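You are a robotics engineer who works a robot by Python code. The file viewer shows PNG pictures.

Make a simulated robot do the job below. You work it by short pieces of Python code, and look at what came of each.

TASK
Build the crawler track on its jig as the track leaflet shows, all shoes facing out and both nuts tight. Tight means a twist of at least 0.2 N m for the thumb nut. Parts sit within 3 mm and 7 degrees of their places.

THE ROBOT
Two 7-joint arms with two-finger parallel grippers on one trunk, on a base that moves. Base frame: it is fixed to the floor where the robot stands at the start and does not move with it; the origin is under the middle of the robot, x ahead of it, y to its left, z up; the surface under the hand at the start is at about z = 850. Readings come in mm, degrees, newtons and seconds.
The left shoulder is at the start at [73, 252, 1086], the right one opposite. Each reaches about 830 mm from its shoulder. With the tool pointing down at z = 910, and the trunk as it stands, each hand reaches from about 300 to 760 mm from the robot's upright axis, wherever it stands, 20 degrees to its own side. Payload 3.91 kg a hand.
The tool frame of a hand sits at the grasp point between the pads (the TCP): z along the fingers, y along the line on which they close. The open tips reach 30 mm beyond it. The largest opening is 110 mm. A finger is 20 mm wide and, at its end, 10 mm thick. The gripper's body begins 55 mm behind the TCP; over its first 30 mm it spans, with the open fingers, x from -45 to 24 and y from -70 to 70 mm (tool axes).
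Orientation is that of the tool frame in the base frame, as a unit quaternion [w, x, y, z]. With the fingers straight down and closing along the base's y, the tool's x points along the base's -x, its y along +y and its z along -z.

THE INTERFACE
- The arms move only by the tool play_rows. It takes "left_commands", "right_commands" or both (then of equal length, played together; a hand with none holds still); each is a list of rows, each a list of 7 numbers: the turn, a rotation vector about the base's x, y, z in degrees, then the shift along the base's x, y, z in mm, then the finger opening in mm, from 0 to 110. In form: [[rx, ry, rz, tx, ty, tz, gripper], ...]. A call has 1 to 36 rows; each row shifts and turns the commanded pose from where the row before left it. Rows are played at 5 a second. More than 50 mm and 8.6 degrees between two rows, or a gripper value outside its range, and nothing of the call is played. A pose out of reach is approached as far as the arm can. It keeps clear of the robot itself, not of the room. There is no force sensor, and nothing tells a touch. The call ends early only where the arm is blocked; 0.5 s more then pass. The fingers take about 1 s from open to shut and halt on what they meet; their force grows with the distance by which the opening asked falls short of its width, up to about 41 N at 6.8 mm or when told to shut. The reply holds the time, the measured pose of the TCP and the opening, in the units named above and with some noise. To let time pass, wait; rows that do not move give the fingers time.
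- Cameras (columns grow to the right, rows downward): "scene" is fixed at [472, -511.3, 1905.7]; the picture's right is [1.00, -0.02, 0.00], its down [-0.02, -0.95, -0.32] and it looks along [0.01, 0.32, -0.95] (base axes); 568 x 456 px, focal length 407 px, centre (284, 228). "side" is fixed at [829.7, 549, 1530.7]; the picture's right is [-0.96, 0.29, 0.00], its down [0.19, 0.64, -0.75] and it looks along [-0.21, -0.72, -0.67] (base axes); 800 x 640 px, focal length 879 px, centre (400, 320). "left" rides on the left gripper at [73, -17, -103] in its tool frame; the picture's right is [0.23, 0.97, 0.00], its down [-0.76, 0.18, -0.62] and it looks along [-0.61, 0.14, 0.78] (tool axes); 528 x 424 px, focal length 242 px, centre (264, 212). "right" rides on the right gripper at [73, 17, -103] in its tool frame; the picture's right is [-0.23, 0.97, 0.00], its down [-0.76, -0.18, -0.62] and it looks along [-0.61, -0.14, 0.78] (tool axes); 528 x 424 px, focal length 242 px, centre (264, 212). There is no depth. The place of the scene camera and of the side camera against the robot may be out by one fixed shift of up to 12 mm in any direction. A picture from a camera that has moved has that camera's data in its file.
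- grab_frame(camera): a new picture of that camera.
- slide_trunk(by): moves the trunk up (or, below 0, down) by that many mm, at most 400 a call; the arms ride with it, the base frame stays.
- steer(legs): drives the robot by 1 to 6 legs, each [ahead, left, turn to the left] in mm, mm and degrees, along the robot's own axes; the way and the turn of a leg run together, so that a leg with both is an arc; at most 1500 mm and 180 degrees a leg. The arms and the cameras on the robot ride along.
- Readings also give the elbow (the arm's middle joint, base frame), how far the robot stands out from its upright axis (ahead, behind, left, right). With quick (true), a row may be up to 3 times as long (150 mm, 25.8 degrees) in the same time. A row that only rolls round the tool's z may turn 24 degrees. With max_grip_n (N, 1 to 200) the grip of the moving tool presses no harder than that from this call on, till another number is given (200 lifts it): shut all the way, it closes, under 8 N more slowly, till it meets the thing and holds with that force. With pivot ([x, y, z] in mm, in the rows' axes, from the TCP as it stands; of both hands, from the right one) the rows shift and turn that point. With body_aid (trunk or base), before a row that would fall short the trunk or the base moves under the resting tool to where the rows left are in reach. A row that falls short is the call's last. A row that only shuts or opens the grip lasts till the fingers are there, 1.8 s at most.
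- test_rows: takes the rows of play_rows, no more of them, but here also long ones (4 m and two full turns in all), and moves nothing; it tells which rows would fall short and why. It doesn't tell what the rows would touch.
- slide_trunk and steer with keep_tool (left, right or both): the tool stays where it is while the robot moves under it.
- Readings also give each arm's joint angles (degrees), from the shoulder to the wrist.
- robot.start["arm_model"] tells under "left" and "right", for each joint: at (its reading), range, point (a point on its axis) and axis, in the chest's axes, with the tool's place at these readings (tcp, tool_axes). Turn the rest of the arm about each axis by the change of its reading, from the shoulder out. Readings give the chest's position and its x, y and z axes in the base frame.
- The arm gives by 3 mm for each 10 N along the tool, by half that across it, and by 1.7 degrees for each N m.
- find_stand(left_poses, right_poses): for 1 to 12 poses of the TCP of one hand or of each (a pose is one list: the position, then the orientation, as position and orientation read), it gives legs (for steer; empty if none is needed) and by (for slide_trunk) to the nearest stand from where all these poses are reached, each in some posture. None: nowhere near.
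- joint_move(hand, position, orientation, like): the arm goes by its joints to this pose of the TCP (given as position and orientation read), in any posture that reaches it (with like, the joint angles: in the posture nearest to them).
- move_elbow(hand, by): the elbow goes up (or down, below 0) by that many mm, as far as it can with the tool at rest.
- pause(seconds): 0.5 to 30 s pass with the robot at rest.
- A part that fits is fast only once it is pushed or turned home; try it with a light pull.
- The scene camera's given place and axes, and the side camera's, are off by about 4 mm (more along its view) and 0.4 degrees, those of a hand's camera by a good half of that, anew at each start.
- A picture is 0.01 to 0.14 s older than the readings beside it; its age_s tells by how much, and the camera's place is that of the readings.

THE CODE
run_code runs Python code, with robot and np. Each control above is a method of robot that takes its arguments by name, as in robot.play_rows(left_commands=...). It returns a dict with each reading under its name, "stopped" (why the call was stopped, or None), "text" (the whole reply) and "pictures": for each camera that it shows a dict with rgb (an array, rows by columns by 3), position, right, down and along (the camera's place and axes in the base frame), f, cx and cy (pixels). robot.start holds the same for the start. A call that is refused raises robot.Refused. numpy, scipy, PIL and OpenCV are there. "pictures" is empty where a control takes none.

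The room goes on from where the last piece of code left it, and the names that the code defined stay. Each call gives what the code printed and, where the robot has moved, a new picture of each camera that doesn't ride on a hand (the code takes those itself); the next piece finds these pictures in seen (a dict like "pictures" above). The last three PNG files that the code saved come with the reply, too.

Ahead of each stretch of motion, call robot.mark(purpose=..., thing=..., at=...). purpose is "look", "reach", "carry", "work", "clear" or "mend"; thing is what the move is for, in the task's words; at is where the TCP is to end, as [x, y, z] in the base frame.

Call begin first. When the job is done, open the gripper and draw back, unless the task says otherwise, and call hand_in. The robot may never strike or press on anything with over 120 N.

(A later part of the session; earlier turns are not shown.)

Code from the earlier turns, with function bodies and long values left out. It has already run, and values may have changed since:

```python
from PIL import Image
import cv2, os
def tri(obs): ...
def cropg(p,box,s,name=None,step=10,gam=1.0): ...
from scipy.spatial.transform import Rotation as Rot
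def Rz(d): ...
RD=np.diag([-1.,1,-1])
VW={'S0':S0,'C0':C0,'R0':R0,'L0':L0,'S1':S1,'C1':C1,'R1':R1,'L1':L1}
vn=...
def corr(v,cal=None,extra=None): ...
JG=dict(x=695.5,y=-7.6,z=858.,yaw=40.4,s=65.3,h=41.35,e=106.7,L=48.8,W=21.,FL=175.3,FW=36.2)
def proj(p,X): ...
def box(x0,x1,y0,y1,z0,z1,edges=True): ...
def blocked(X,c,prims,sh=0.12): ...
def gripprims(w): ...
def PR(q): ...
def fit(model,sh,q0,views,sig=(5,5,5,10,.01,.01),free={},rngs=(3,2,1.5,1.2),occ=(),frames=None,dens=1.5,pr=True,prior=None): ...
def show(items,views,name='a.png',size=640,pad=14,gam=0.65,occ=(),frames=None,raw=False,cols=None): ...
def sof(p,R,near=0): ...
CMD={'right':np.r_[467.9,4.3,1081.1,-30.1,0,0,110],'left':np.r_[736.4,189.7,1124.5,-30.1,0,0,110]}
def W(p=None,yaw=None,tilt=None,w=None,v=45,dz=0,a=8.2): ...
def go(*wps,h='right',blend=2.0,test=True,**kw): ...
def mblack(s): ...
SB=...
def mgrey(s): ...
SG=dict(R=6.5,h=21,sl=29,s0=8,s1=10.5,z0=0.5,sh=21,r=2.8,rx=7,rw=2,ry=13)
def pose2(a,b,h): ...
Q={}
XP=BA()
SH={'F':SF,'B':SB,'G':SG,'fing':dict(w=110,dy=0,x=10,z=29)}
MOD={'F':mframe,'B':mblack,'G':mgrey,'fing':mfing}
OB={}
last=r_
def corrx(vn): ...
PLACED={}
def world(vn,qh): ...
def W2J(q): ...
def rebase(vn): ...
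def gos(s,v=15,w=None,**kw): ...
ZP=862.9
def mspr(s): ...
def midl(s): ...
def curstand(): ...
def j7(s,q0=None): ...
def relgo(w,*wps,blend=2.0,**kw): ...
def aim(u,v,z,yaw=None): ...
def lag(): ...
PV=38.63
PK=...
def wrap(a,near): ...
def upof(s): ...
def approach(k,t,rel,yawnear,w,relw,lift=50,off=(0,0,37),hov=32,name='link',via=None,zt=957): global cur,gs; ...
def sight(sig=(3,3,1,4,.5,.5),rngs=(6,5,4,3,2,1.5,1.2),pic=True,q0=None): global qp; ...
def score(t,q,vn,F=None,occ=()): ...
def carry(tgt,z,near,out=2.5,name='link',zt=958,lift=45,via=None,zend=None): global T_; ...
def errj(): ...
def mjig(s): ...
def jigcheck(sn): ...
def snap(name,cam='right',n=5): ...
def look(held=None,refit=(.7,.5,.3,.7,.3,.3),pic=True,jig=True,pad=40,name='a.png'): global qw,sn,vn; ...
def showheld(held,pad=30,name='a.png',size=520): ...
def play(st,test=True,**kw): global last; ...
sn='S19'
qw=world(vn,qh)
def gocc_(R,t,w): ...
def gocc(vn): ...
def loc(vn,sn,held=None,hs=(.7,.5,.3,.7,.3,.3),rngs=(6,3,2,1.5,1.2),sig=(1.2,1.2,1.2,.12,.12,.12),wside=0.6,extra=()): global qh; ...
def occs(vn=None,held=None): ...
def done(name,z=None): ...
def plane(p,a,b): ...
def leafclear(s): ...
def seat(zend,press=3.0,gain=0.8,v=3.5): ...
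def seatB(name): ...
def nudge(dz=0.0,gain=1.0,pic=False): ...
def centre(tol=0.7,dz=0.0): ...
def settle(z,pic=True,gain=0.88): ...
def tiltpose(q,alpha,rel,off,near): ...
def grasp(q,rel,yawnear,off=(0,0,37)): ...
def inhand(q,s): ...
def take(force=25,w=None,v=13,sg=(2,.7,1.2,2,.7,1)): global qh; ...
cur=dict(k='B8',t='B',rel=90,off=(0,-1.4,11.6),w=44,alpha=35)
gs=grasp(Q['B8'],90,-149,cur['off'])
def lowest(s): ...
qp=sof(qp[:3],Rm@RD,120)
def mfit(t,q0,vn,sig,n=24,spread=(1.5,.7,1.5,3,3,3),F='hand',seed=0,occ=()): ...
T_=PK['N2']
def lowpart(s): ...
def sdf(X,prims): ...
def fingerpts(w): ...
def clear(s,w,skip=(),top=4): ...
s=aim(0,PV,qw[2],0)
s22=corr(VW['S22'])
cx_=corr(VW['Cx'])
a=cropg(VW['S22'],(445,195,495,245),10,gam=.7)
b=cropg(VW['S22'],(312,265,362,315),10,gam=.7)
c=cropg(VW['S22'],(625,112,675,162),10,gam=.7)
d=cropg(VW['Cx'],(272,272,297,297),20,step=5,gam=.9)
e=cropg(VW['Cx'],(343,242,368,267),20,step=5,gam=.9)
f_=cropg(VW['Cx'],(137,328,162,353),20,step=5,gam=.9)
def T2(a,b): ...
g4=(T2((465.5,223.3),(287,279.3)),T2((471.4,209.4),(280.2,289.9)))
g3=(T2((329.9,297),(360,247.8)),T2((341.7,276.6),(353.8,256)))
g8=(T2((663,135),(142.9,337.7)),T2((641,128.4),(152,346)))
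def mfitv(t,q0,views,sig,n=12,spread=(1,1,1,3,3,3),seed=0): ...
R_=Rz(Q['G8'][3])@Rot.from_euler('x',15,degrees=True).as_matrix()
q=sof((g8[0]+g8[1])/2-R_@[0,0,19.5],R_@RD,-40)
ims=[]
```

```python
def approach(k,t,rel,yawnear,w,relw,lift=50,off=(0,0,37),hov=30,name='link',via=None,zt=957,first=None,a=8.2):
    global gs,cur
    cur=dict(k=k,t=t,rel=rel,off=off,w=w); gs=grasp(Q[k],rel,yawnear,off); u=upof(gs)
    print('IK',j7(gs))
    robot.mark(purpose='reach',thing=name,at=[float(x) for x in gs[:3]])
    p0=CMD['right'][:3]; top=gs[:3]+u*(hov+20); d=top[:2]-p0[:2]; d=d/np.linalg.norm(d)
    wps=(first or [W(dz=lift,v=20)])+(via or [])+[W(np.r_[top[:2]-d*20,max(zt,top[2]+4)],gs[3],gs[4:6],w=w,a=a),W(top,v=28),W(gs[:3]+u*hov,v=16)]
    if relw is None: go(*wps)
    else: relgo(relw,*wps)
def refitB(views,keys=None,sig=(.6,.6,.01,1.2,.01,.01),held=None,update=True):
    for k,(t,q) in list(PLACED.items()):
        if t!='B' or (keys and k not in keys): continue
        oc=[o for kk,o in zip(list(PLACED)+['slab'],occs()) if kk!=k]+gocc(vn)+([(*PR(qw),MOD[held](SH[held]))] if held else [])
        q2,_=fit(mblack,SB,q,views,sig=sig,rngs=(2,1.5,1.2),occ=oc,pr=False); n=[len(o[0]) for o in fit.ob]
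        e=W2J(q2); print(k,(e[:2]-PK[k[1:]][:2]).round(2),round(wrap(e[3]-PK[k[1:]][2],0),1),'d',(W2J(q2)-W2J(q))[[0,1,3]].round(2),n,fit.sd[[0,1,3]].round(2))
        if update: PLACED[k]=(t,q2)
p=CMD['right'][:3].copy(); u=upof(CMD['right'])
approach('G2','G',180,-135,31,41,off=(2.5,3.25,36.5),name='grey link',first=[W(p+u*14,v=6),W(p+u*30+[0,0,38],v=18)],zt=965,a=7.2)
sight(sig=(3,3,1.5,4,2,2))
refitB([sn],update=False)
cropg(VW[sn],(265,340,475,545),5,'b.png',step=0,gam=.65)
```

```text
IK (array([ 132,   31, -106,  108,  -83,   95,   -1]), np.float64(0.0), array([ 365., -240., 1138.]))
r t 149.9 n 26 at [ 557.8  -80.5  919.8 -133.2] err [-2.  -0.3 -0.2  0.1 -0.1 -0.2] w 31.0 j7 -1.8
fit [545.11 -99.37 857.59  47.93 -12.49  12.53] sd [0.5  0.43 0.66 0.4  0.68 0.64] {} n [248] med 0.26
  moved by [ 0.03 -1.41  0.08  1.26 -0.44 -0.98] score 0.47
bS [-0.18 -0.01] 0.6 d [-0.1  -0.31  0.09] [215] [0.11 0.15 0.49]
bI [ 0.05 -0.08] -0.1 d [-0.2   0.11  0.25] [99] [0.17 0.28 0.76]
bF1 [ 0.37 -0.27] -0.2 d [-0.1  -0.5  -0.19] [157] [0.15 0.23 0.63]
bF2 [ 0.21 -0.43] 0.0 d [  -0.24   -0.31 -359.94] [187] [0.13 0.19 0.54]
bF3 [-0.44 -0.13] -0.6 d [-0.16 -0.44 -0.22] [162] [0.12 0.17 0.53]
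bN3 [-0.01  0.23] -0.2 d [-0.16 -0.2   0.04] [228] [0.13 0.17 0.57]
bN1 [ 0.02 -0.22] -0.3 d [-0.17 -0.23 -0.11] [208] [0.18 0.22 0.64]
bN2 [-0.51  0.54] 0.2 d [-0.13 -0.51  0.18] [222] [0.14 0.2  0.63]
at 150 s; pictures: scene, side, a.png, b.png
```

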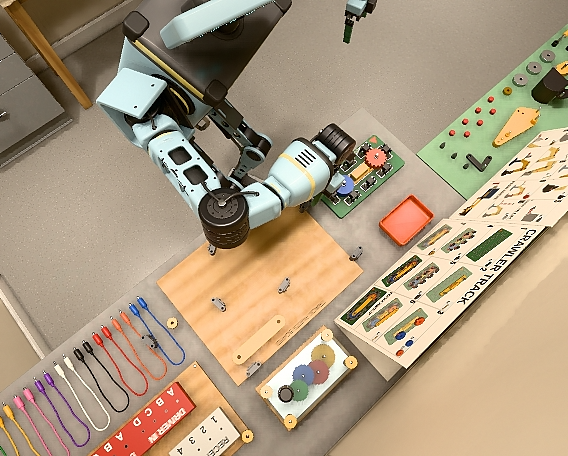

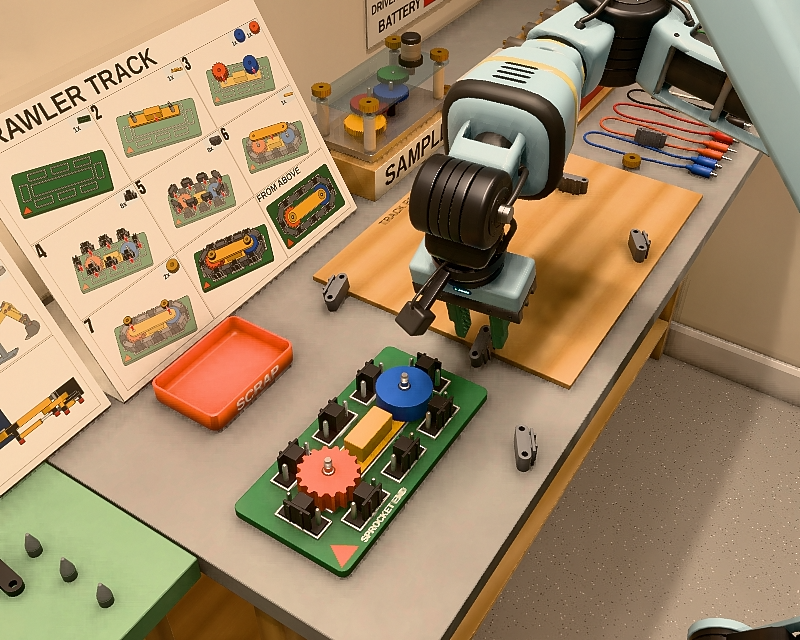

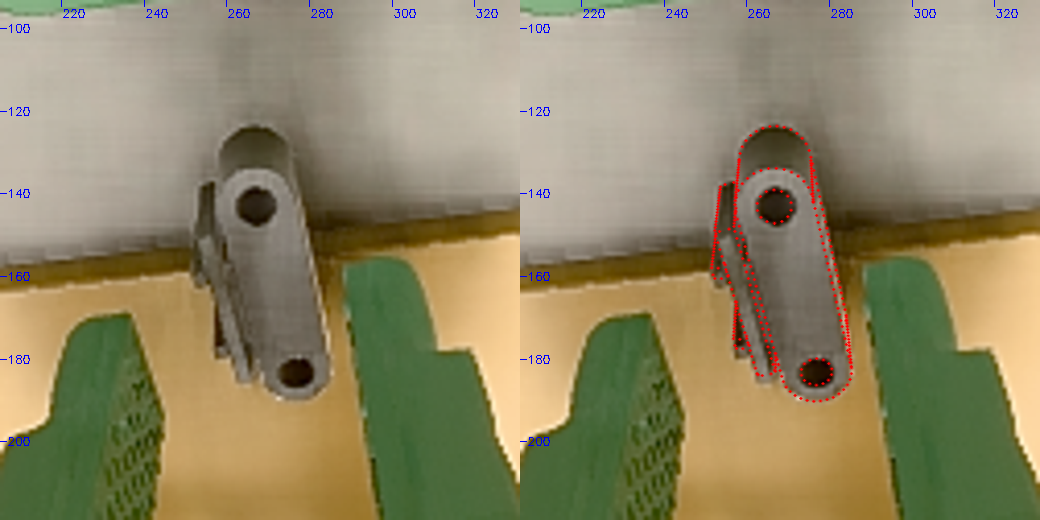

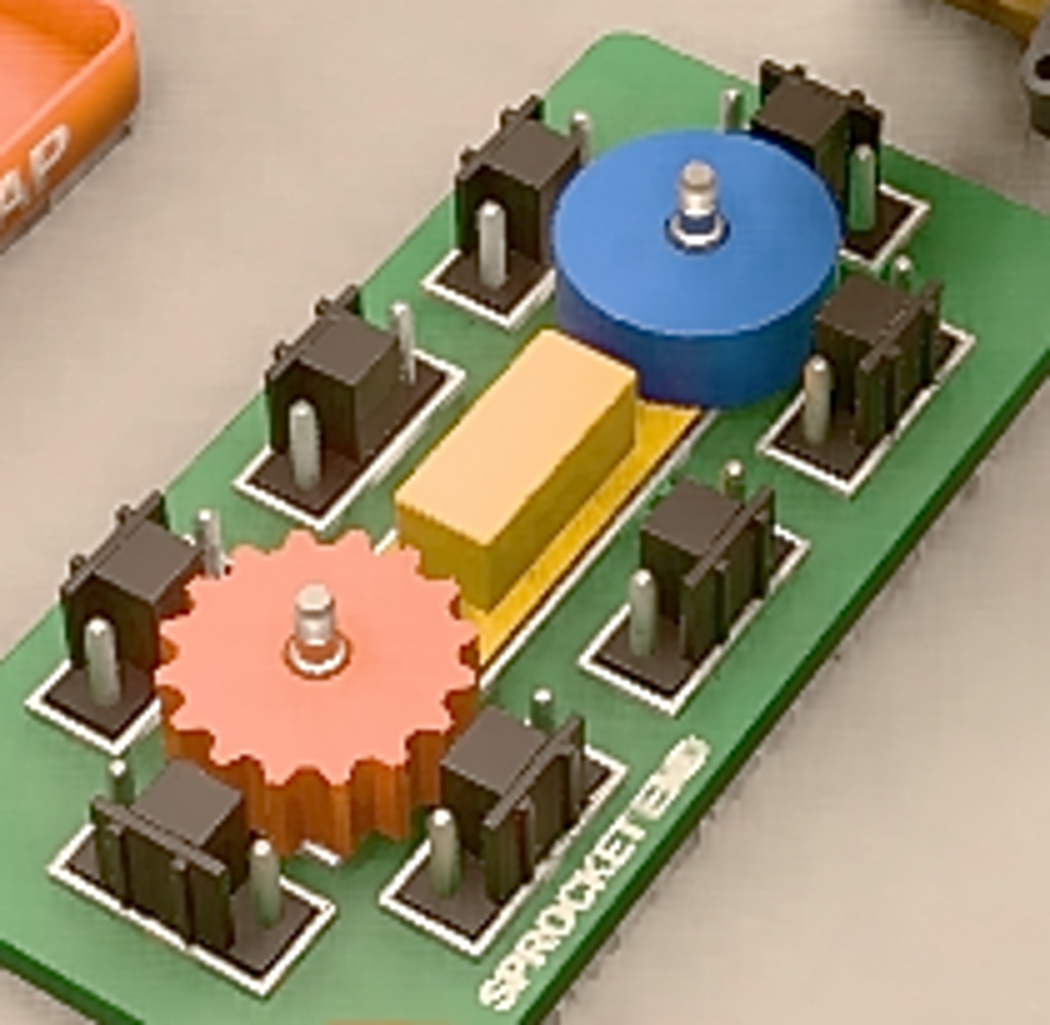

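```python
old=dict(PLACED); refitB([sn])
for k,(t,q) in list(PLACED.items()):
    if t=='B':
        q=q.copy(); q[:2]+=Rz(JG['yaw'])[:2,:2]@[0.15,0.3]; o=old[k][1]; q[3]=wrap(q[3],o[3]); PLACED[k]=(t,(q+o)/2)
qp,s_=fit(mgrey,SG,qp,[vn],sig=(1,1,.7,1,1,1),free=dict(R=.3,r=.3,s0=.3,s1=.3,ry=.3,h=.3,sh=.4,sl=.4),rngs=(1.5,1.2,1.2)); SG.update(s_)
GT={'NI':('bN1','bN2'),'NS':('bN2','bN3'),'SN':('bN3','bS'),'SF':('bS','bF3'),'FS':('bF3','bF2'),'FI':('bF2','bF1'),'IF':('bF1','bI'),'IN':('bI','bN1')}
def pins(g):
    a,b=GT[g]; (Ra,ta),(Rb,tb)=PR(PLACED[a][1]),PR(PLACED[b][1])
    return [W2J(np.r_[X,0,0,0])[:2] for X in(ta+Ra@[16,0,0],tb+Rb@[-16,0,0])]
def gtarget(g):
    a,b=pins(g); d=b-a; return (*((a+b)/2),np.degrees(np.arctan2(d[1],d[0]))),np.linalg.norm(d)
for g in GT: print(g,np.round(gtarget(g)[0],2),gtarget(g)[1].round(2))
def holeerr(g):
    R,t=PR(qw); return np.array([W2J(np.r_[t+R@[x,0,0],0,0,0])[:2]-p for x,p in zip((-16,16),pins(g))])
take(force=25,sg=(2,.5,1.2,1,1,1.5))
assert 15<last['right_width']<21
G_='NI'; carry(gtarget(G_)[0],899,-140,out=0,name='grey link',zend=867)
refitB([vn,sn],GT[G_],held='G',update=False); print(errj().round(2),holeerr(G_).round(2).tolist())
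```

```text
bS [-0.18 -0.01] 0.6 d [-0.1  -0.31  0.09] [215] [0.11 0.15 0.49]
bI [ 0.05 -0.08] -0.1 d [-0.2   0.11  0.25] [99] [0.17 0.28 0.76]
bF1 [ 0.37 -0.27] -0.2 d [-0.1  -0.5  -0.19] [157] [0.15 0.23 0.63]
bF2 [ 0.21 -0.43] 0.0 d [  -0.24   -0.31 -359.94] [187] [0.13 0.19 0.54]
bF3 [-0.44 -0.13] -0.6 d [-0.16 -0.44 -0.22] [162] [0.12 0.17 0.53]
bN3 [-0.01  0.23] -0.2 d [-0.16 -0.2   0.04] [228] [0.13 0.17 0.57]
bN1 [ 0.02 -0.22] -0.3 d [-0.17 -0.23 -0.11] [208] [0.18 0.22 0.64]
bN2 [-0.51  0.54] 0.2 d [-0.13 -0.51  0.18] [222] [0.14 0.2  0.63]
fit [545.1  -99.4  857.57  47.89 -12.5   12.48] sd [0.43 0.34 0.54 0.38 0.56 0.54] {'R': 6.31, 'r': 2.91, 's0': 7.14, 's1': 10.46, 'ry': 12.81, 'h': 19.23, 'sh': 19.64, 'sl': 28.44} n [247] med 0.25
NI [-32.1   39.08   1.72] 31.46
NS [31.89 39.39 -0.77] 32.53
SN [ 91.29  27.67 -45.6 ] 31.85
SF [  91.22  -27.11 -135.23] 32.39
FS [  32.06  -38.51 -179.07] 31.32
FI [-31.55 -38.65 179.61] 31.9
IF [-90.98 -27.22 135.6 ] 32.13
IN [-91.09  27.38  45.25] 32.02
r t 151.1 n 5 at [ 552.3  -86.3  891.3 -132.3] err [ 0.2  1.3 -0.3 -0.2  0.3  0.2] w 31.0 j7 -2.4
r t 152.1 n 1 at [ 552.1  -86.3  891.3 -132.3] err [-0.   1.3 -0.3 -0.2  0.2 -0.1] w 19.0 j7 -2.2
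fit [   3.16    3.25  -36.13 -179.86    0.41   -0.2 ] sd [0.42 0.22 0.64 0.41 0.64 0.7 ] {} n [160] med 0.26
  score 0.4 d [ 0.66  0.    0.37  0.14  0.41 -0.2 ]
IK (array([130,  18, -95,  96, -81,  87,   5]), np.float64(0.0), array([ 421., -193., 1137.]))
r t 154.4 n 10 at [ 650.7   13.5  935.3 -138.1] err [-0.2  0.4  0.1 -0.  -0.2  0.2] w 19.0 j7 4.8
R62 loc d [ 0.4 -0.1  0. ] sd [0.13 0.14 0.24]  lines:62/0.05 stat:1221/0.40 held:163/0.29 side:67/0.30 | st-cmd [ 0.58  0.95 -0.4  -0.05 -0.19  0.17] | qh [   3.02    3.21  -35.99 -180.21    0.44   -0.24]
bN1 [0.12 1.08] -0.3 d [-0.06  1.03 -0.04] [0, 84] [0.34 0.36 0.81]
bN2 [-0.4   0.92] -0.5 d [-0.02 -0.03 -0.58] [0, 234] [0.16 0.22 0.64]
[  1.03   0.37 898.76  -0.39  -0.24   0.18] [[0.76, 0.47], [1.3, 0.27]]
at 154 s; pictures: scene, side, h.png, a.png
```

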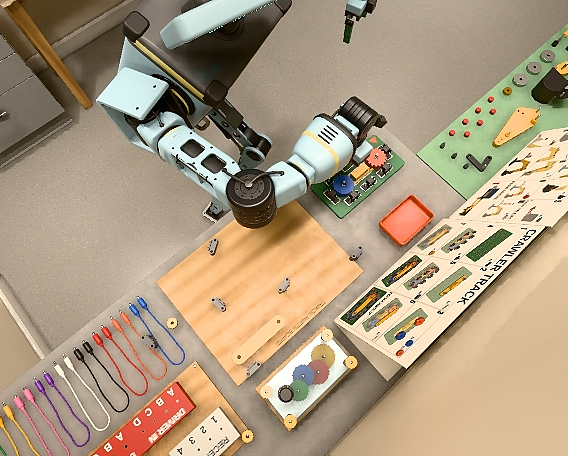

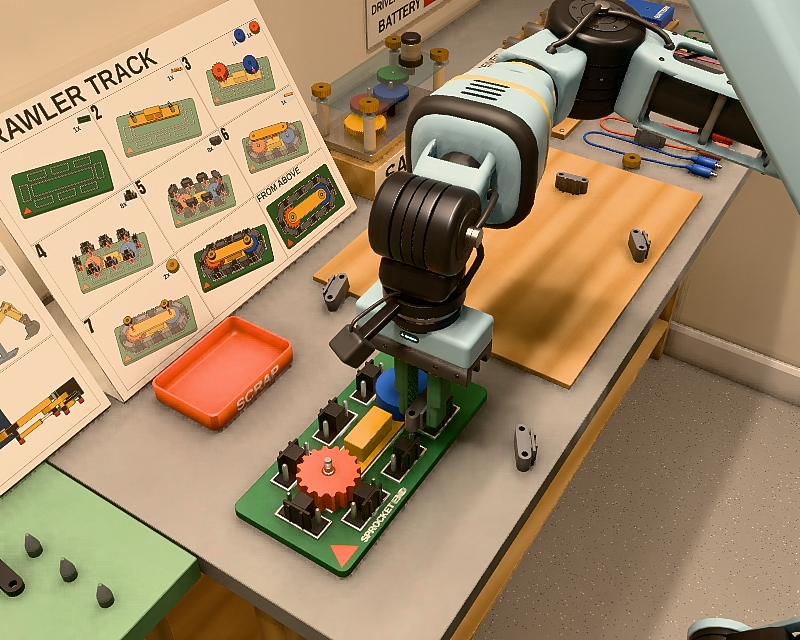

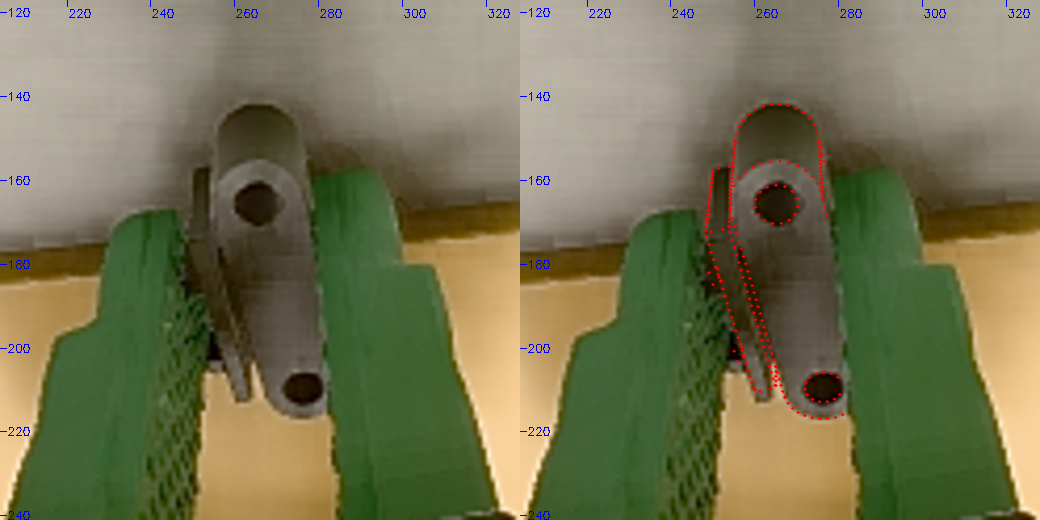

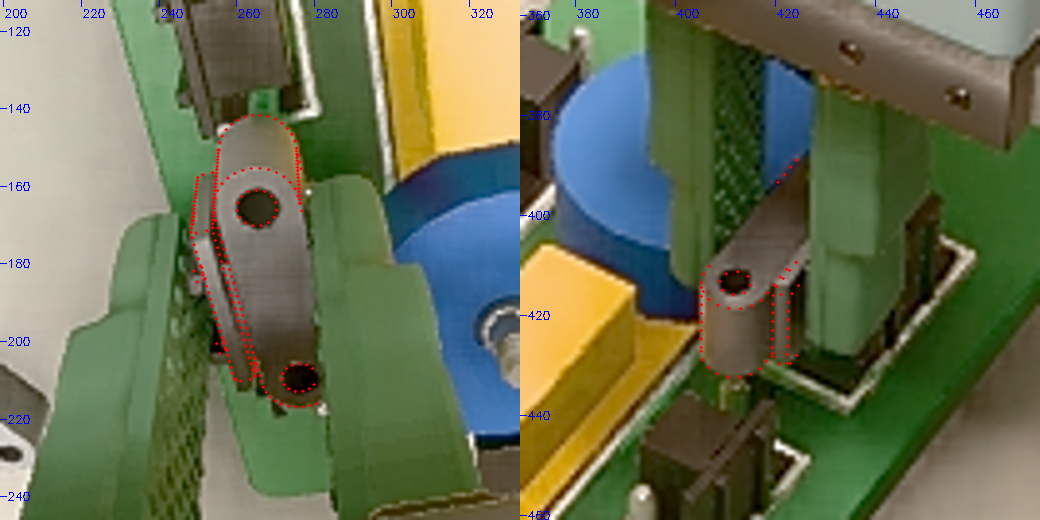

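```python
class GL(list): pass
def gocc_(R,t,w): return [(R,t,GL(gripprims(w)+[box(-50,50,-50,50,-400,-120),box(55,100,-8,42,-130,-78)]))]
def visible(v,Rw,tw,prims,Xo,occ=()):
    c=Rw.T@(v['position']-tw); vis=~blocked(Xo,c,prims); Xw=Xo@Rw.T+tw
    if 'tcp' in v:
        Rt,tt,w=v['tcp']; vis&=~blocked((Xw-tt)@Rt,Rt.T@(v['position']-tt),gripprims(w),0)
    uv=proj(v,Xw); H,W_=v['rgb'].shape[:2]
    vis&=(uv[:,0]>4)&(uv[:,0]<W_-4)&(uv[:,1]>4)&(uv[:,1]<H-4)&((Xw-v['position'])@v['along']>20)
    for (Ro,to,po) in occ:
        if isinstance(po,GL) and 'tcp' in v: continue
        i=np.where(vis)[0]
        if len(i)==0: break
        vis[i]&=~blocked((Xw[i]-to)@Ro,Ro.T@(v['position']-to),po,-0.3)
    return vis
refitB([vn],GT[G_],held='G',update=False)
settle(891.5)
refitB([vn],GT[G_],held='G',update=False); print(holeerr(G_).round(2).tolist())
print(clear(aim(*T_[:2],ZP+4,T_[2]),19),clear(aim(*T_[:2],ZP+4,T_[2]),24))
```

```text
bN1 [ 0.1  -0.06] -0.1 d [-0.08 -0.11  0.13] [15] [0.39 0.39 1.08]
bN2 [-0.61  0.43] 0.3 d [-0.24 -0.52  0.22] [316] [0.09 0.07 0.33]
r t 155.5 n 4 at [ 650.    13.4  929.  -138.2] err [-0.9  0.3  1.5 -0.5  0.3  0.2] w 18.9 j7 4.8
R63 loc d [1.2 0.2 0. ] sd [0.12 0.13 0.23]  lines:61/0.07 stat:1211/0.41 held:167/0.28 side:64/0.19 | st-cmd [ 0.16  0.73  0.88 -0.43  0.26  0.19] | qh [   3.08    3.16  -35.98 -180.34    0.46   -0.25]
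ERR [  0.67   0.78 892.38  -0.56   0.25   0.19]
bN1 [ 0.09 -0.01] -0.2 d [-0.1  -0.06  0.11] [40] [0.33 0.32 1.06]
bN2 [-0.59  0.44] 0.2 d [-0.22 -0.5   0.09] [309] [0.09 0.07 0.36]
[[0.4, 0.92], [0.94, 0.63]]
[('I', 4.1), ('bN2', 4.2), ('F', 7.0), ('bN1', 7.1)] [('I', 3.5), ('F', 5.1), ('bN2', 6.6), ('bN1', 7.5)]
at 156 s; pictures: scene, side, a.png
```

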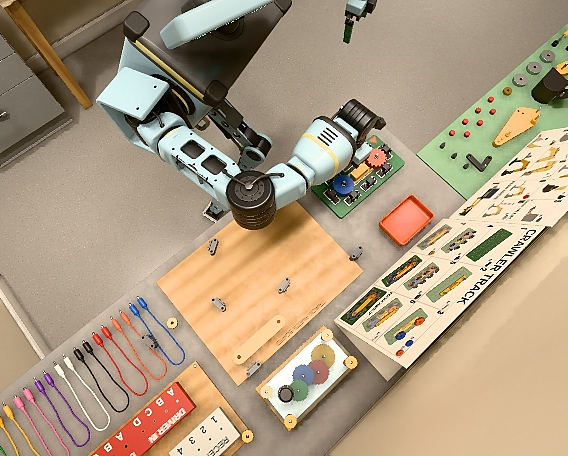

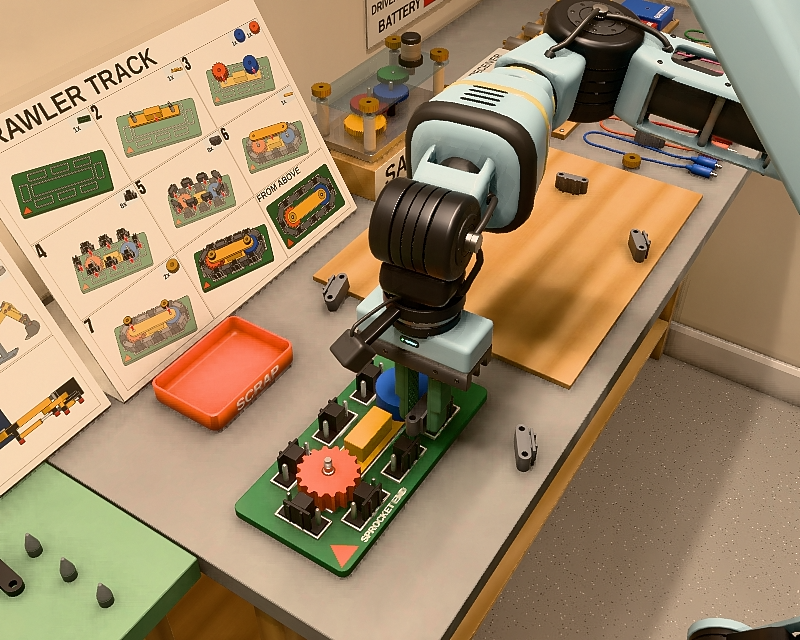

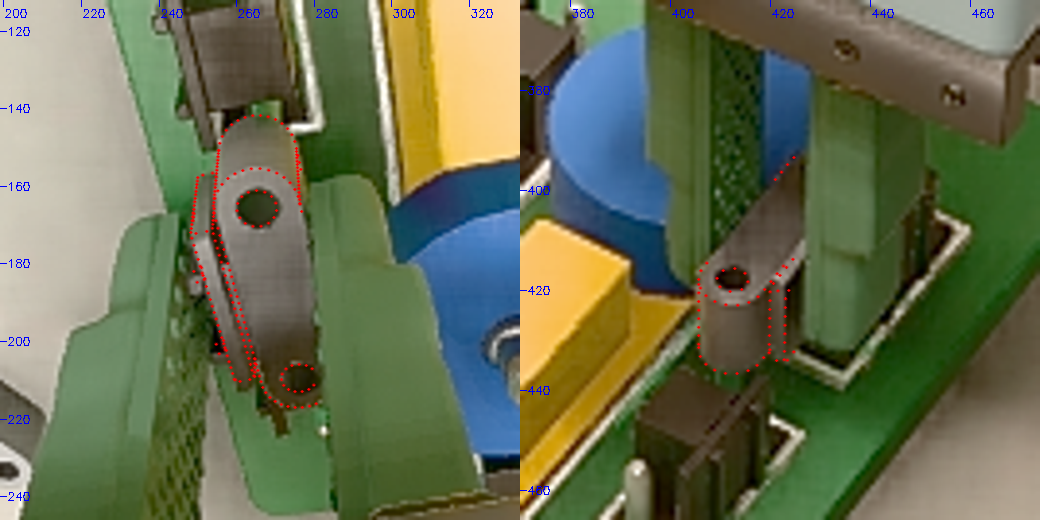

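```python
_vn=vn; vn='R60'; refitB(['S60'],sig=(1,1,.01,1.5,.01,.01)); vn=_vn
refitB(['R62','R63'],['bN2'],held='G')
def align(g,tol=0.45,z=890.6):
    global T_
    T_=gtarget(g)[0]
    for i in range(2):
        if np.abs(errj()[:2]).max()>tol or abs(errj()[3])>0.9: nudge(max(0,min(1.2,qw[2]-z)),0.85)
    print('holes',holeerr(g).round(2).tolist())
def startG(g,z=883):
    robot.mark(purpose='work',thing='grey link',at=[float(x) for x in CMD['right'][:3]-[0,0,qw[2]-z]])
    rebase(vn); s=aim(*T_[:2],qw[2],T_[2]); s=CMD['right'][:6]+0.6*(s-CMD['right'][:6]); s[4:6]=CMD['right'][4:6]
    go(W(s[:3]-[0,0,.7],s[3],s[4:6],v=1.5),W(s[:3]-[0,0,qw[2]-z],v=2.5),blend=1); look('G',refit=(.6,.4,1,.5,1,1),pad=30); print('ERR',errj().round(2))
align(G_); startG(G_)
```

```text
bS [-0.19 -0.03] 0.6 d [-0.13 -0.33  0.08] [215] [0.11 0.15 0.51]
bI [ 0.02 -0.06] 0.0 d [-0.2  -0.07  0.21] [98] [0.18 0.31 0.83]
bF1 [ 0.31 -0.35] -0.2 d [-0.19 -0.47 -0.03] [157] [0.16 0.24 0.66]
bF2 [ 0.14 -0.48] 0.1 d [  -0.27   -0.35 -359.9 ] [183] [0.13 0.19 0.55]
bF3 [-0.46 -0.16] -0.6 d [-0.18 -0.4  -0.1 ] [162] [0.12 0.17 0.55]
bN3 [-0.03  0.21] -0.2 d [-0.18 -0.27  0.01] [228] [0.13 0.17 0.59]
bN1 [-0.03 -0.25] -0.4 d [-0.21 -0.3  -0.1 ] [206] [0.18 0.23 0.67]
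bN2 [-0.57  0.45] 0.3 d [-0.19 -0.49  0.22] [222] [0.15 0.2  0.65]
bN2 [-0.61  0.42] 0.3 d [-0.05 -0.04  0.02] [307, 309] [0.06 0.05 0.25]
r t 156.2 n 2 at [ 649.5   12.1  925.8 -137.8] err [-1.6 -0.6 -1.6  0.3 -0.1 -0.4] w 18.9 j7 4.5
R64 loc d [1.1 0.  0.2] sd [0.12 0.13 0.22]  lines:64/0.08 stat:1185/0.30 held:164/0.25 side:64/0.26 | st-cmd [-0.43 -0.49 -0.48  0.35 -0.05 -0.36] | qh [   3.06    3.16  -35.97 -180.45    0.47   -0.28]
ERR [ -0.31   0.06 890.88   0.23   0.16  -0.16]
holes [[-0.59, -0.01], [-0.02, 0.13]]
r t 157.5 n 5 at [ 651.6   13.3  917.8 -137.8] err [ 0.7  1.  -1.2  0.1 -0.1  0. ] w 18.9 j7 4.5
R65 loc d [-0.1 -0.2  0.3] sd [0.11 0.12 0.22]  lines:64/0.08 stat:1146/0.36 held:153/0.25 side:52/0.19 | st-cmd [ 1.25  0.82 -0.73  0.11  0.01  0.02] | qh [   2.92    3.21  -35.59 -180.5     0.5    -0.49]
ERR [  1.59  -0.19 882.64   0.14   0.01  -0.  ]
at 158 s; pictures: scene, side, a.png
```

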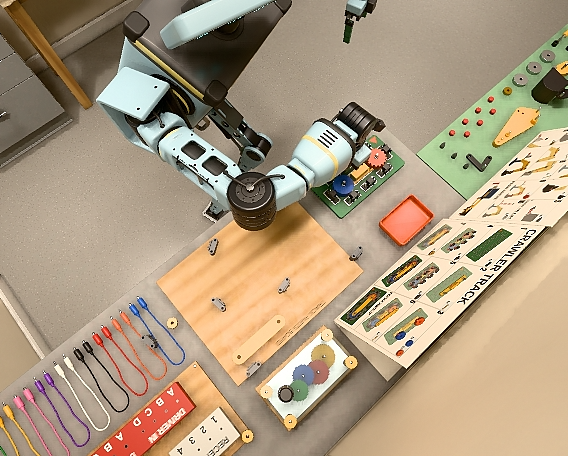

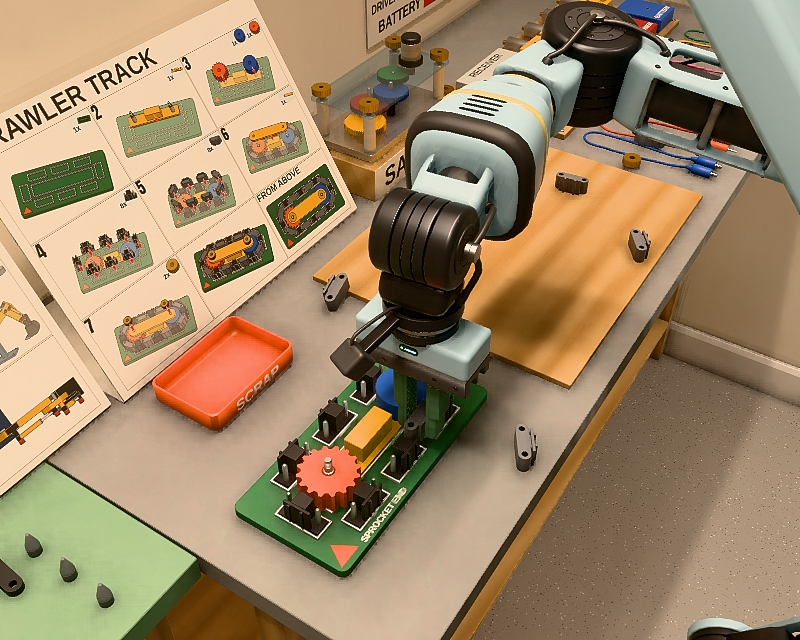

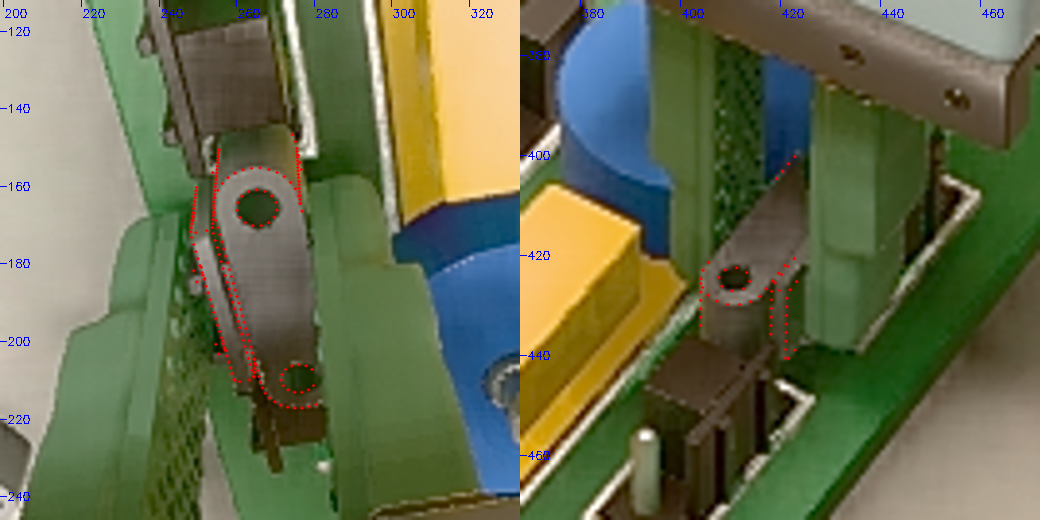

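```python
print(jigcheck(sn))
def chkB(k,views,held='G',sig=(1.5,1.5,.7,2,2,2),update=False):
    t,q=PLACED[k]; oc=[o for kk,o in zip(list(PLACED)+['slab'],occs()) if kk!=k]+gocc(vn)+([(*PR(qw),MOD[held](SH[held]))] if held else [])
    q2,_=fit(mblack,SB,q,views,sig=sig,rngs=(3,2,1.5,1.2),occ=oc,pr=False); e=W2J(q2)
    print(k,(e[:2]-PK[k[1:]][:2]).round(2),'z',e[2].round(2),'yaw',round(wrap(e[3]-PK[k[1:]][2],0),1),'tilt(jig)',(Rz(JG['yaw'])[:2,:2].T@e[4:6]).round(1),[len(o[0]) for o in fit.ob]); return q2
a=chkB('bN2',[vn,sn]); b=chkB('bN1',[vn,sn])
show([(mblack,SB,a),(mblack,SB,b)],[vn,sn],raw=True,size=560,pad=6,occ=gocc(vn)+[(*PR(qw),mgrey(SG))])
```

```text
(array([-0.01,  0.09, -0.03]), 113)
bN2 [0.17 0.34] z 863.29 yaw -0.2 tilt(jig) [-0.   0.2] [296, 201]
bN1 [-0.   -0.61] z 862.98 yaw -0.3 tilt(jig) [0.2 0.4] [73, 2]
at 158 s; pictures: a.png
```

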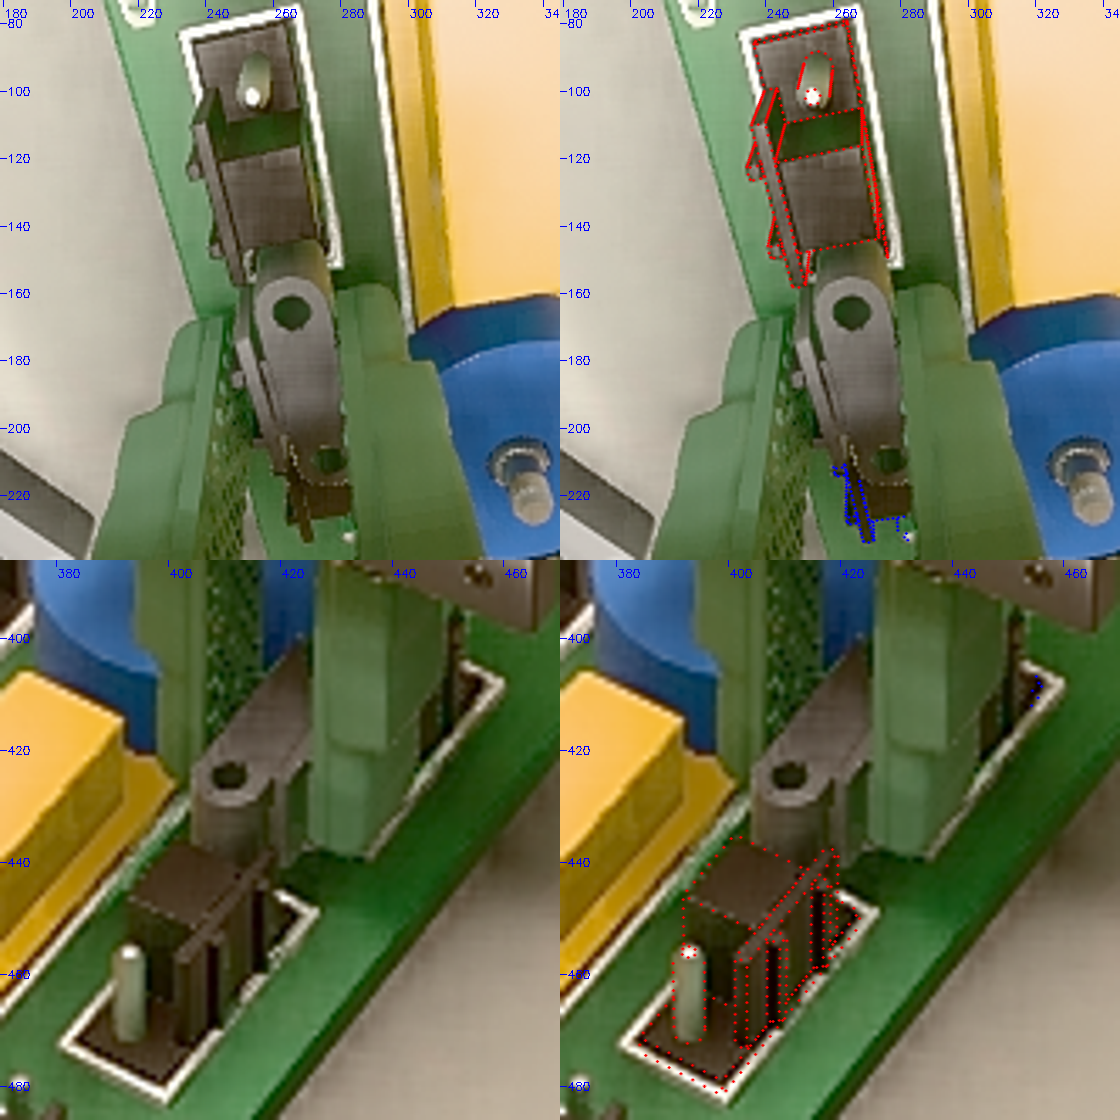

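```python
PLACED['bN2']=('B',np.r_[a[:2],ZP+.1,a[3],0,0])
rebase(vn); s=CMD['right'].copy(); s[:2]+=Rz(JG['yaw'])[:2,:2]@[-0.9,0]
go(W(s[:3]-[0,0,2],v=2.5),W(s[:3]-[0,0,qw[2]-866.9+2.5],v=4),blend=1); look('G',refit=(.6,.4,1,.5,1,1),pad=30); print('ERR',errj().round(2))
```

```text
r t 159.0 n 6 at [ 649.7   11.6  904.4 -137.8] err [-1.7 -1.   4.4 -0.  -0.2 -0.1] w 18.9 j7 4.7
R66 loc d [ 0.8  0.1 -0.5] sd [0.09 0.1  0.21]  lines:52/0.06 stat:1010/0.42 held:138/0.33 side:41/0.37 | st-cmd [-0.34 -0.65  3.85 -0.01 -0.1  -0.1 ] | qh [   3.13    3.34  -35.52 -180.56    0.59   -0.38]
ERR [ -0.19  -0.69 868.33   0.07  -0.08  -0.24]
at 159 s; pictures: scene, side, a.png
```

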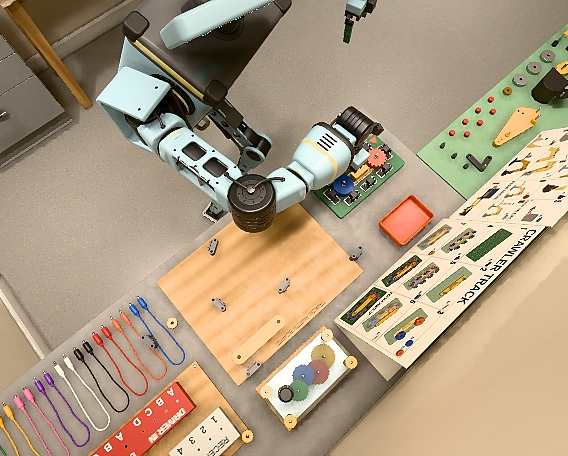

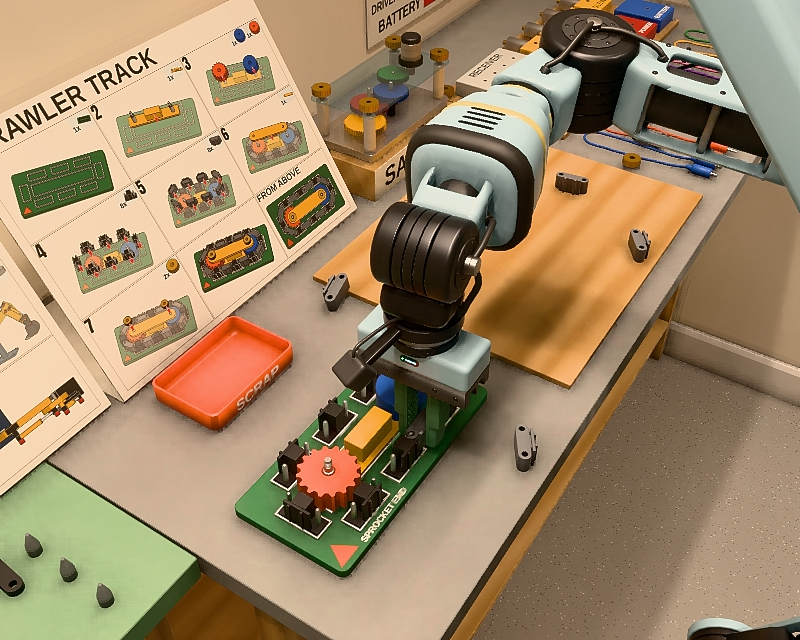

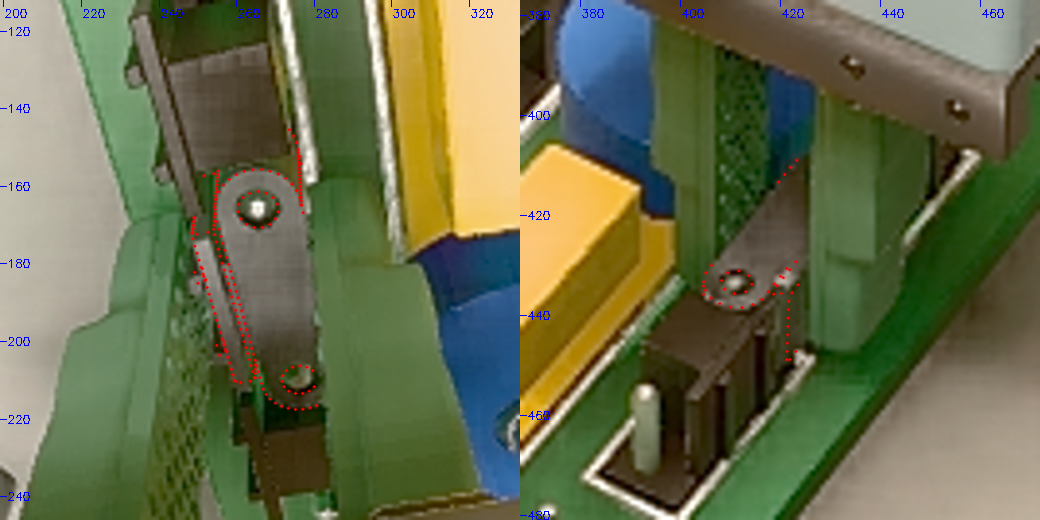

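```python
v66=vn
go(W(dz=-4.5,v=2.5),blend=1,max_grip_n=200); look('G',refit=(.6,.4,1,.5,1,1),pad=30); print('ERR',errj().round(2),VW[vn]['st'].round(2),VW[v66]['st'].round(2))
a=cropg(VW[v66],(235,140,295,230),8,step=0,gam=.6); b=cropg(VW[vn],(235,140,295,230),8,step=0,gam=.6); Image.fromarray(np.hstack([a,b])).save('a.png')
```

```text
r t 159.7 n 3 at [ 649.6   11.8  904.3 -137.8] err [-1.8 -0.8  8.8 -0.  -0.3 -0.3] w 18.6 j7 4.9
R67 loc d [ 1.2 -0.1 -0.6] sd [0.09 0.1  0.22]  lines:52/0.08 stat:1037/0.44 held:133/0.28 side:40/0.33 | st-cmd [-0.47 -0.5   8.32 -0.01 -0.3  -0.29] | qh [   3.16    3.35  -35.57 -180.52    0.8    -0.38]
ERR [ -0.21  -0.68 868.26   0.11  -0.44  -0.58] [ 650.96   12.07  903.86 -137.77    0.41   -0.32] [ 651.09   11.92  903.89 -137.77    0.61   -0.13]
at 160 s; pictures: scene, side, a.png
```

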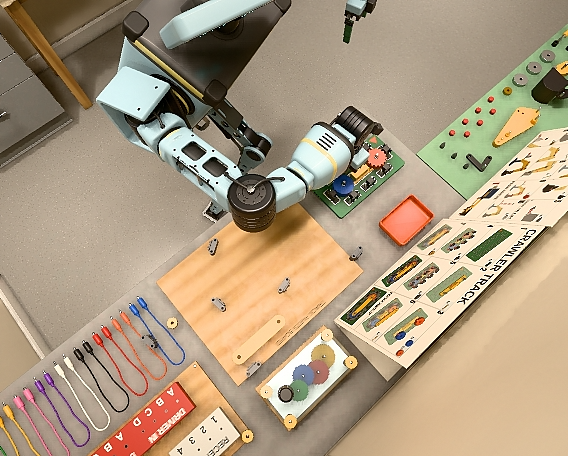

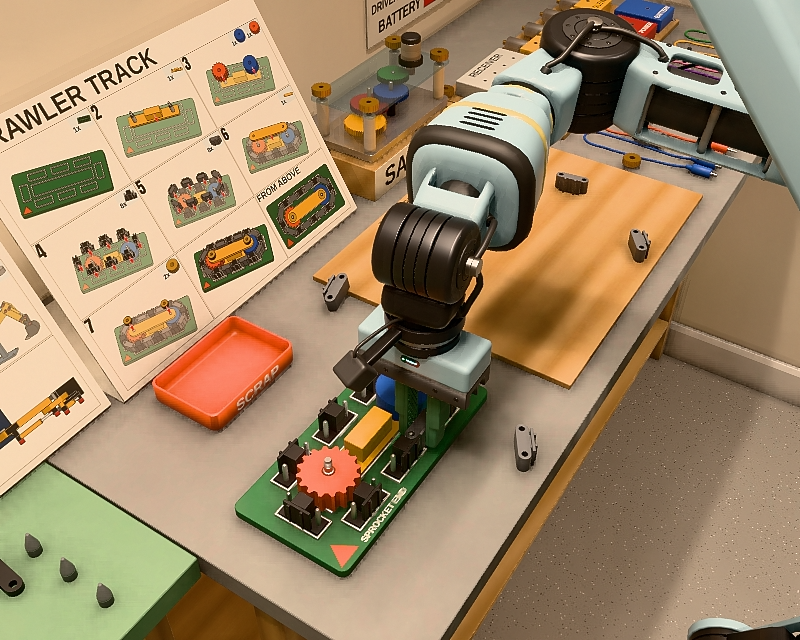

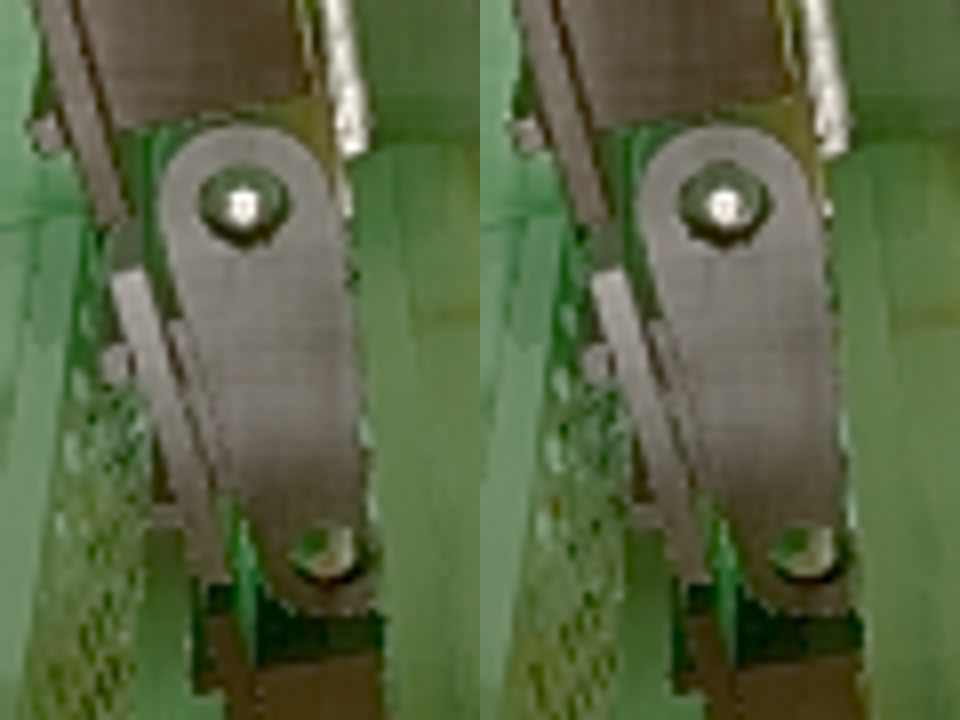

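```python
v67=vn
go(W(dz=8.3+2.0,v=4),blend=1); look('G',refit=(.6,.4,1,.5,1,1),pad=30); print('ERR',errj().round(2),VW[vn]['st'].round(2))
a_=chkB('bN2',[vn,sn],sig=(1,1,2,2,4,4))
a=cropg(VW[v67],(225,80,305,240),5,step=0,gam=.6); b=cropg(VW[vn],(225,80,305,240),5,step=0,gam=.6); Image.fromarray(np.hstack([a,b])).save('a.png')
```

```text
r t 160.8 n 4 at [ 650.    10.6  907.2 -137.8] err [-1.4 -2.   1.4 -0.  -0.2 -0.1] w 18.6 j7 4.8
R68 loc d [ 0.9  0.  -0.9] sd [0.09 0.1  0.21]  lines:56/0.08 stat:1058/0.40 held:136/0.27 side:42/0.27 | st-cmd [-0.34 -0.38  0.3   0.02 -0.15 -0.12] | qh [   3.25    3.38  -35.76 -180.48    0.89   -0.43]
ERR [ -0.14  -0.57 870.34   0.18  -0.39  -0.43] [ 651.1    12.19  906.15 -137.74    0.56   -0.15]
bN2 [-0.18  0.25] z 863.38 yaw 0.6 tilt(jig) [0.7 0.2] [284, 202]
at 161 s; pictures: scene, side, a.png
```

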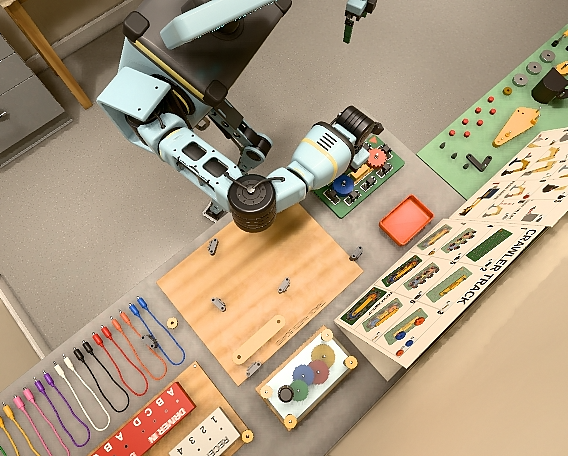

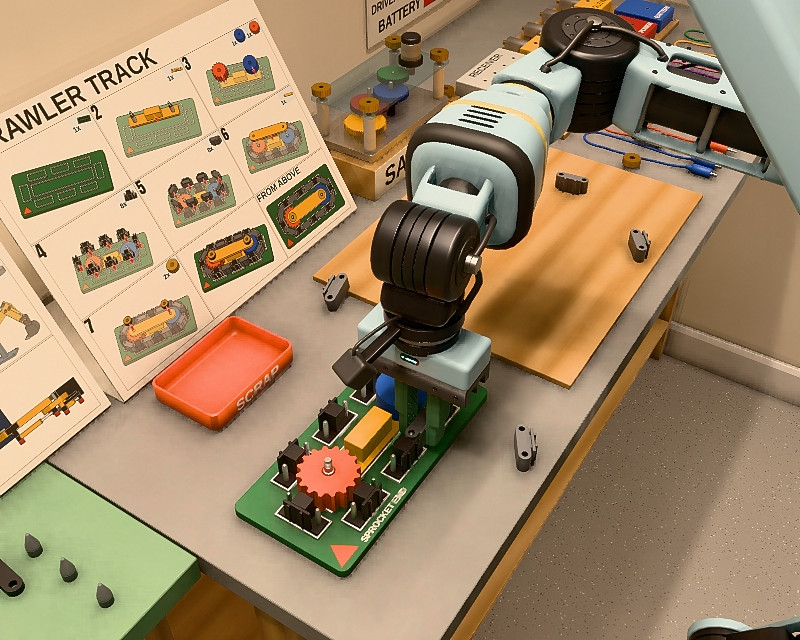

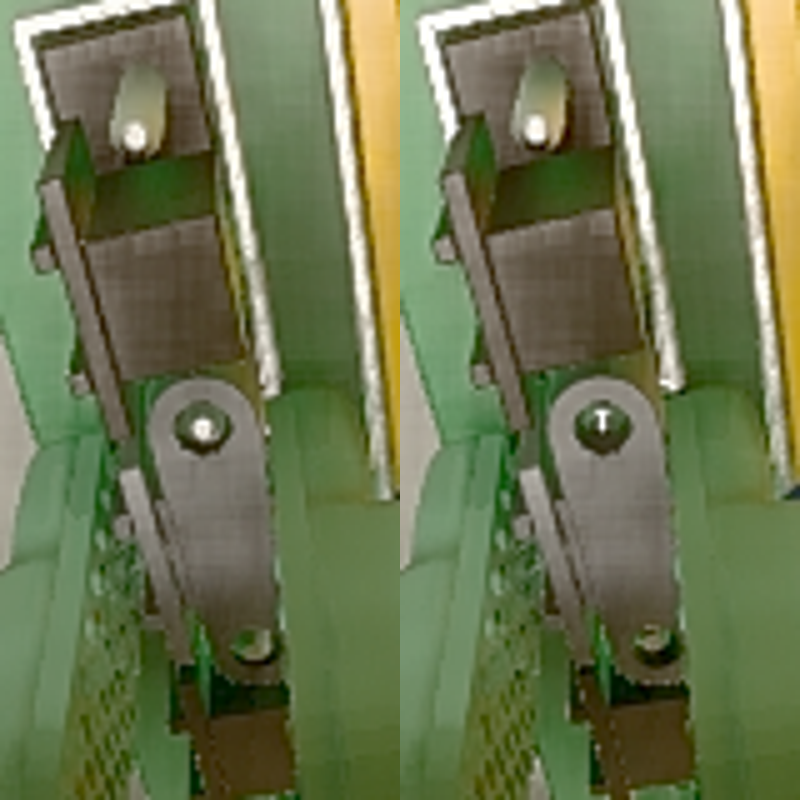

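```python
ZG=868.2
go(W(dz=-4.3,v=2.5),blend=1); look('G',refit=(.6,.4,1,.5,1,1),pic=False); print('ERR',errj().round(2))
assert abs(qw[2]-ZG)<0.9
done('gNI',ZG); refitB([vn,sn],['bN2'],held=None)
approach('G1','G',180,-107,31,25,off=(0,3.25,41.2),name='grey link',hov=26,zt=950)
sight()
refitB([sn])
```

```text
r t 161.7 n 3 at [ 650.1   12.3  904.  -137.8] err [-1.3 -0.3  2.5 -0.  -0.3 -0.2] w 18.6 j7 4.9
R69 loc d [ 0.9  0.1 -0.2] sd [0.09 0.1  0.21]  lines:54/0.09 stat:1039/0.43 held:133/0.29 side:39/0.36 | st-cmd [-0.48 -0.5   2.35 -0.02 -0.21 -0.18] | qh [   3.17    3.37  -35.7  -180.44    0.88   -0.37]
ERR [ -0.25  -0.59 868.15   0.19  -0.4   -0.52]
bN2 [-0.25 -0.12] 0.0 d [-0.42 -0.46  0.2 ] [285, 211] [0.07 0.06 0.28]
IK (array([126,  24, -97, 120, -88,  84,  -8]), np.float64(0.0), array([ 398., -219., 1114.]))
r t 164.9 n 12 at [ 552.8   46.   920.3 -107.7] err [-1.3  0.3  2.1 -0.3 -0.  -0.2] w 30.8 j7 -8.1
fit [557.04  44.67 851.32  72.14  -0.03  -0.09] sd [0.2  0.29 0.67 0.34 0.41 0.4 ] {} n [264] med 0.24
  moved by [-0.14 -0.06  0.28 -0.42 -0.03 -0.09] score 0.48
bS [-0.18 -0.04] 0.6 d [ 0.   -0.01  0.03] [219] [0.11 0.14 0.49]
bI [ 0.03 -0.16] -0.0 d [ 0.01 -0.11 -0.04] [147] [0.15 0.21 0.67]
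bF1 [ 0.29 -0.38] -0.2 d [-0.03 -0.03 -0.  ] [158] [0.15 0.22 0.62]
bF2 [ 0.12 -0.5 ] 0.1 d [-0.02 -0.02  0.03] [184] [0.13 0.19 0.53]
bF3 [-0.47 -0.18] -0.6 d [-0.01 -0.02  0.01] [162] [0.12 0.17 0.53]
bN3 [-0.04  0.19] -0.2 d [-0.01 -0.03  0.05] [229] [0.12 0.16 0.56]
bN1 [-0.41 -0.44] 0.1 d [-0.38 -0.19  0.49] [167] [0.17 0.2  0.63]
bN2 [-0.38 -0.16] 0.0 d [-0.13 -0.04 -0.04] [216] [0.14 0.17 0.58]
at 165 s; pictures: scene, side, a.png
```

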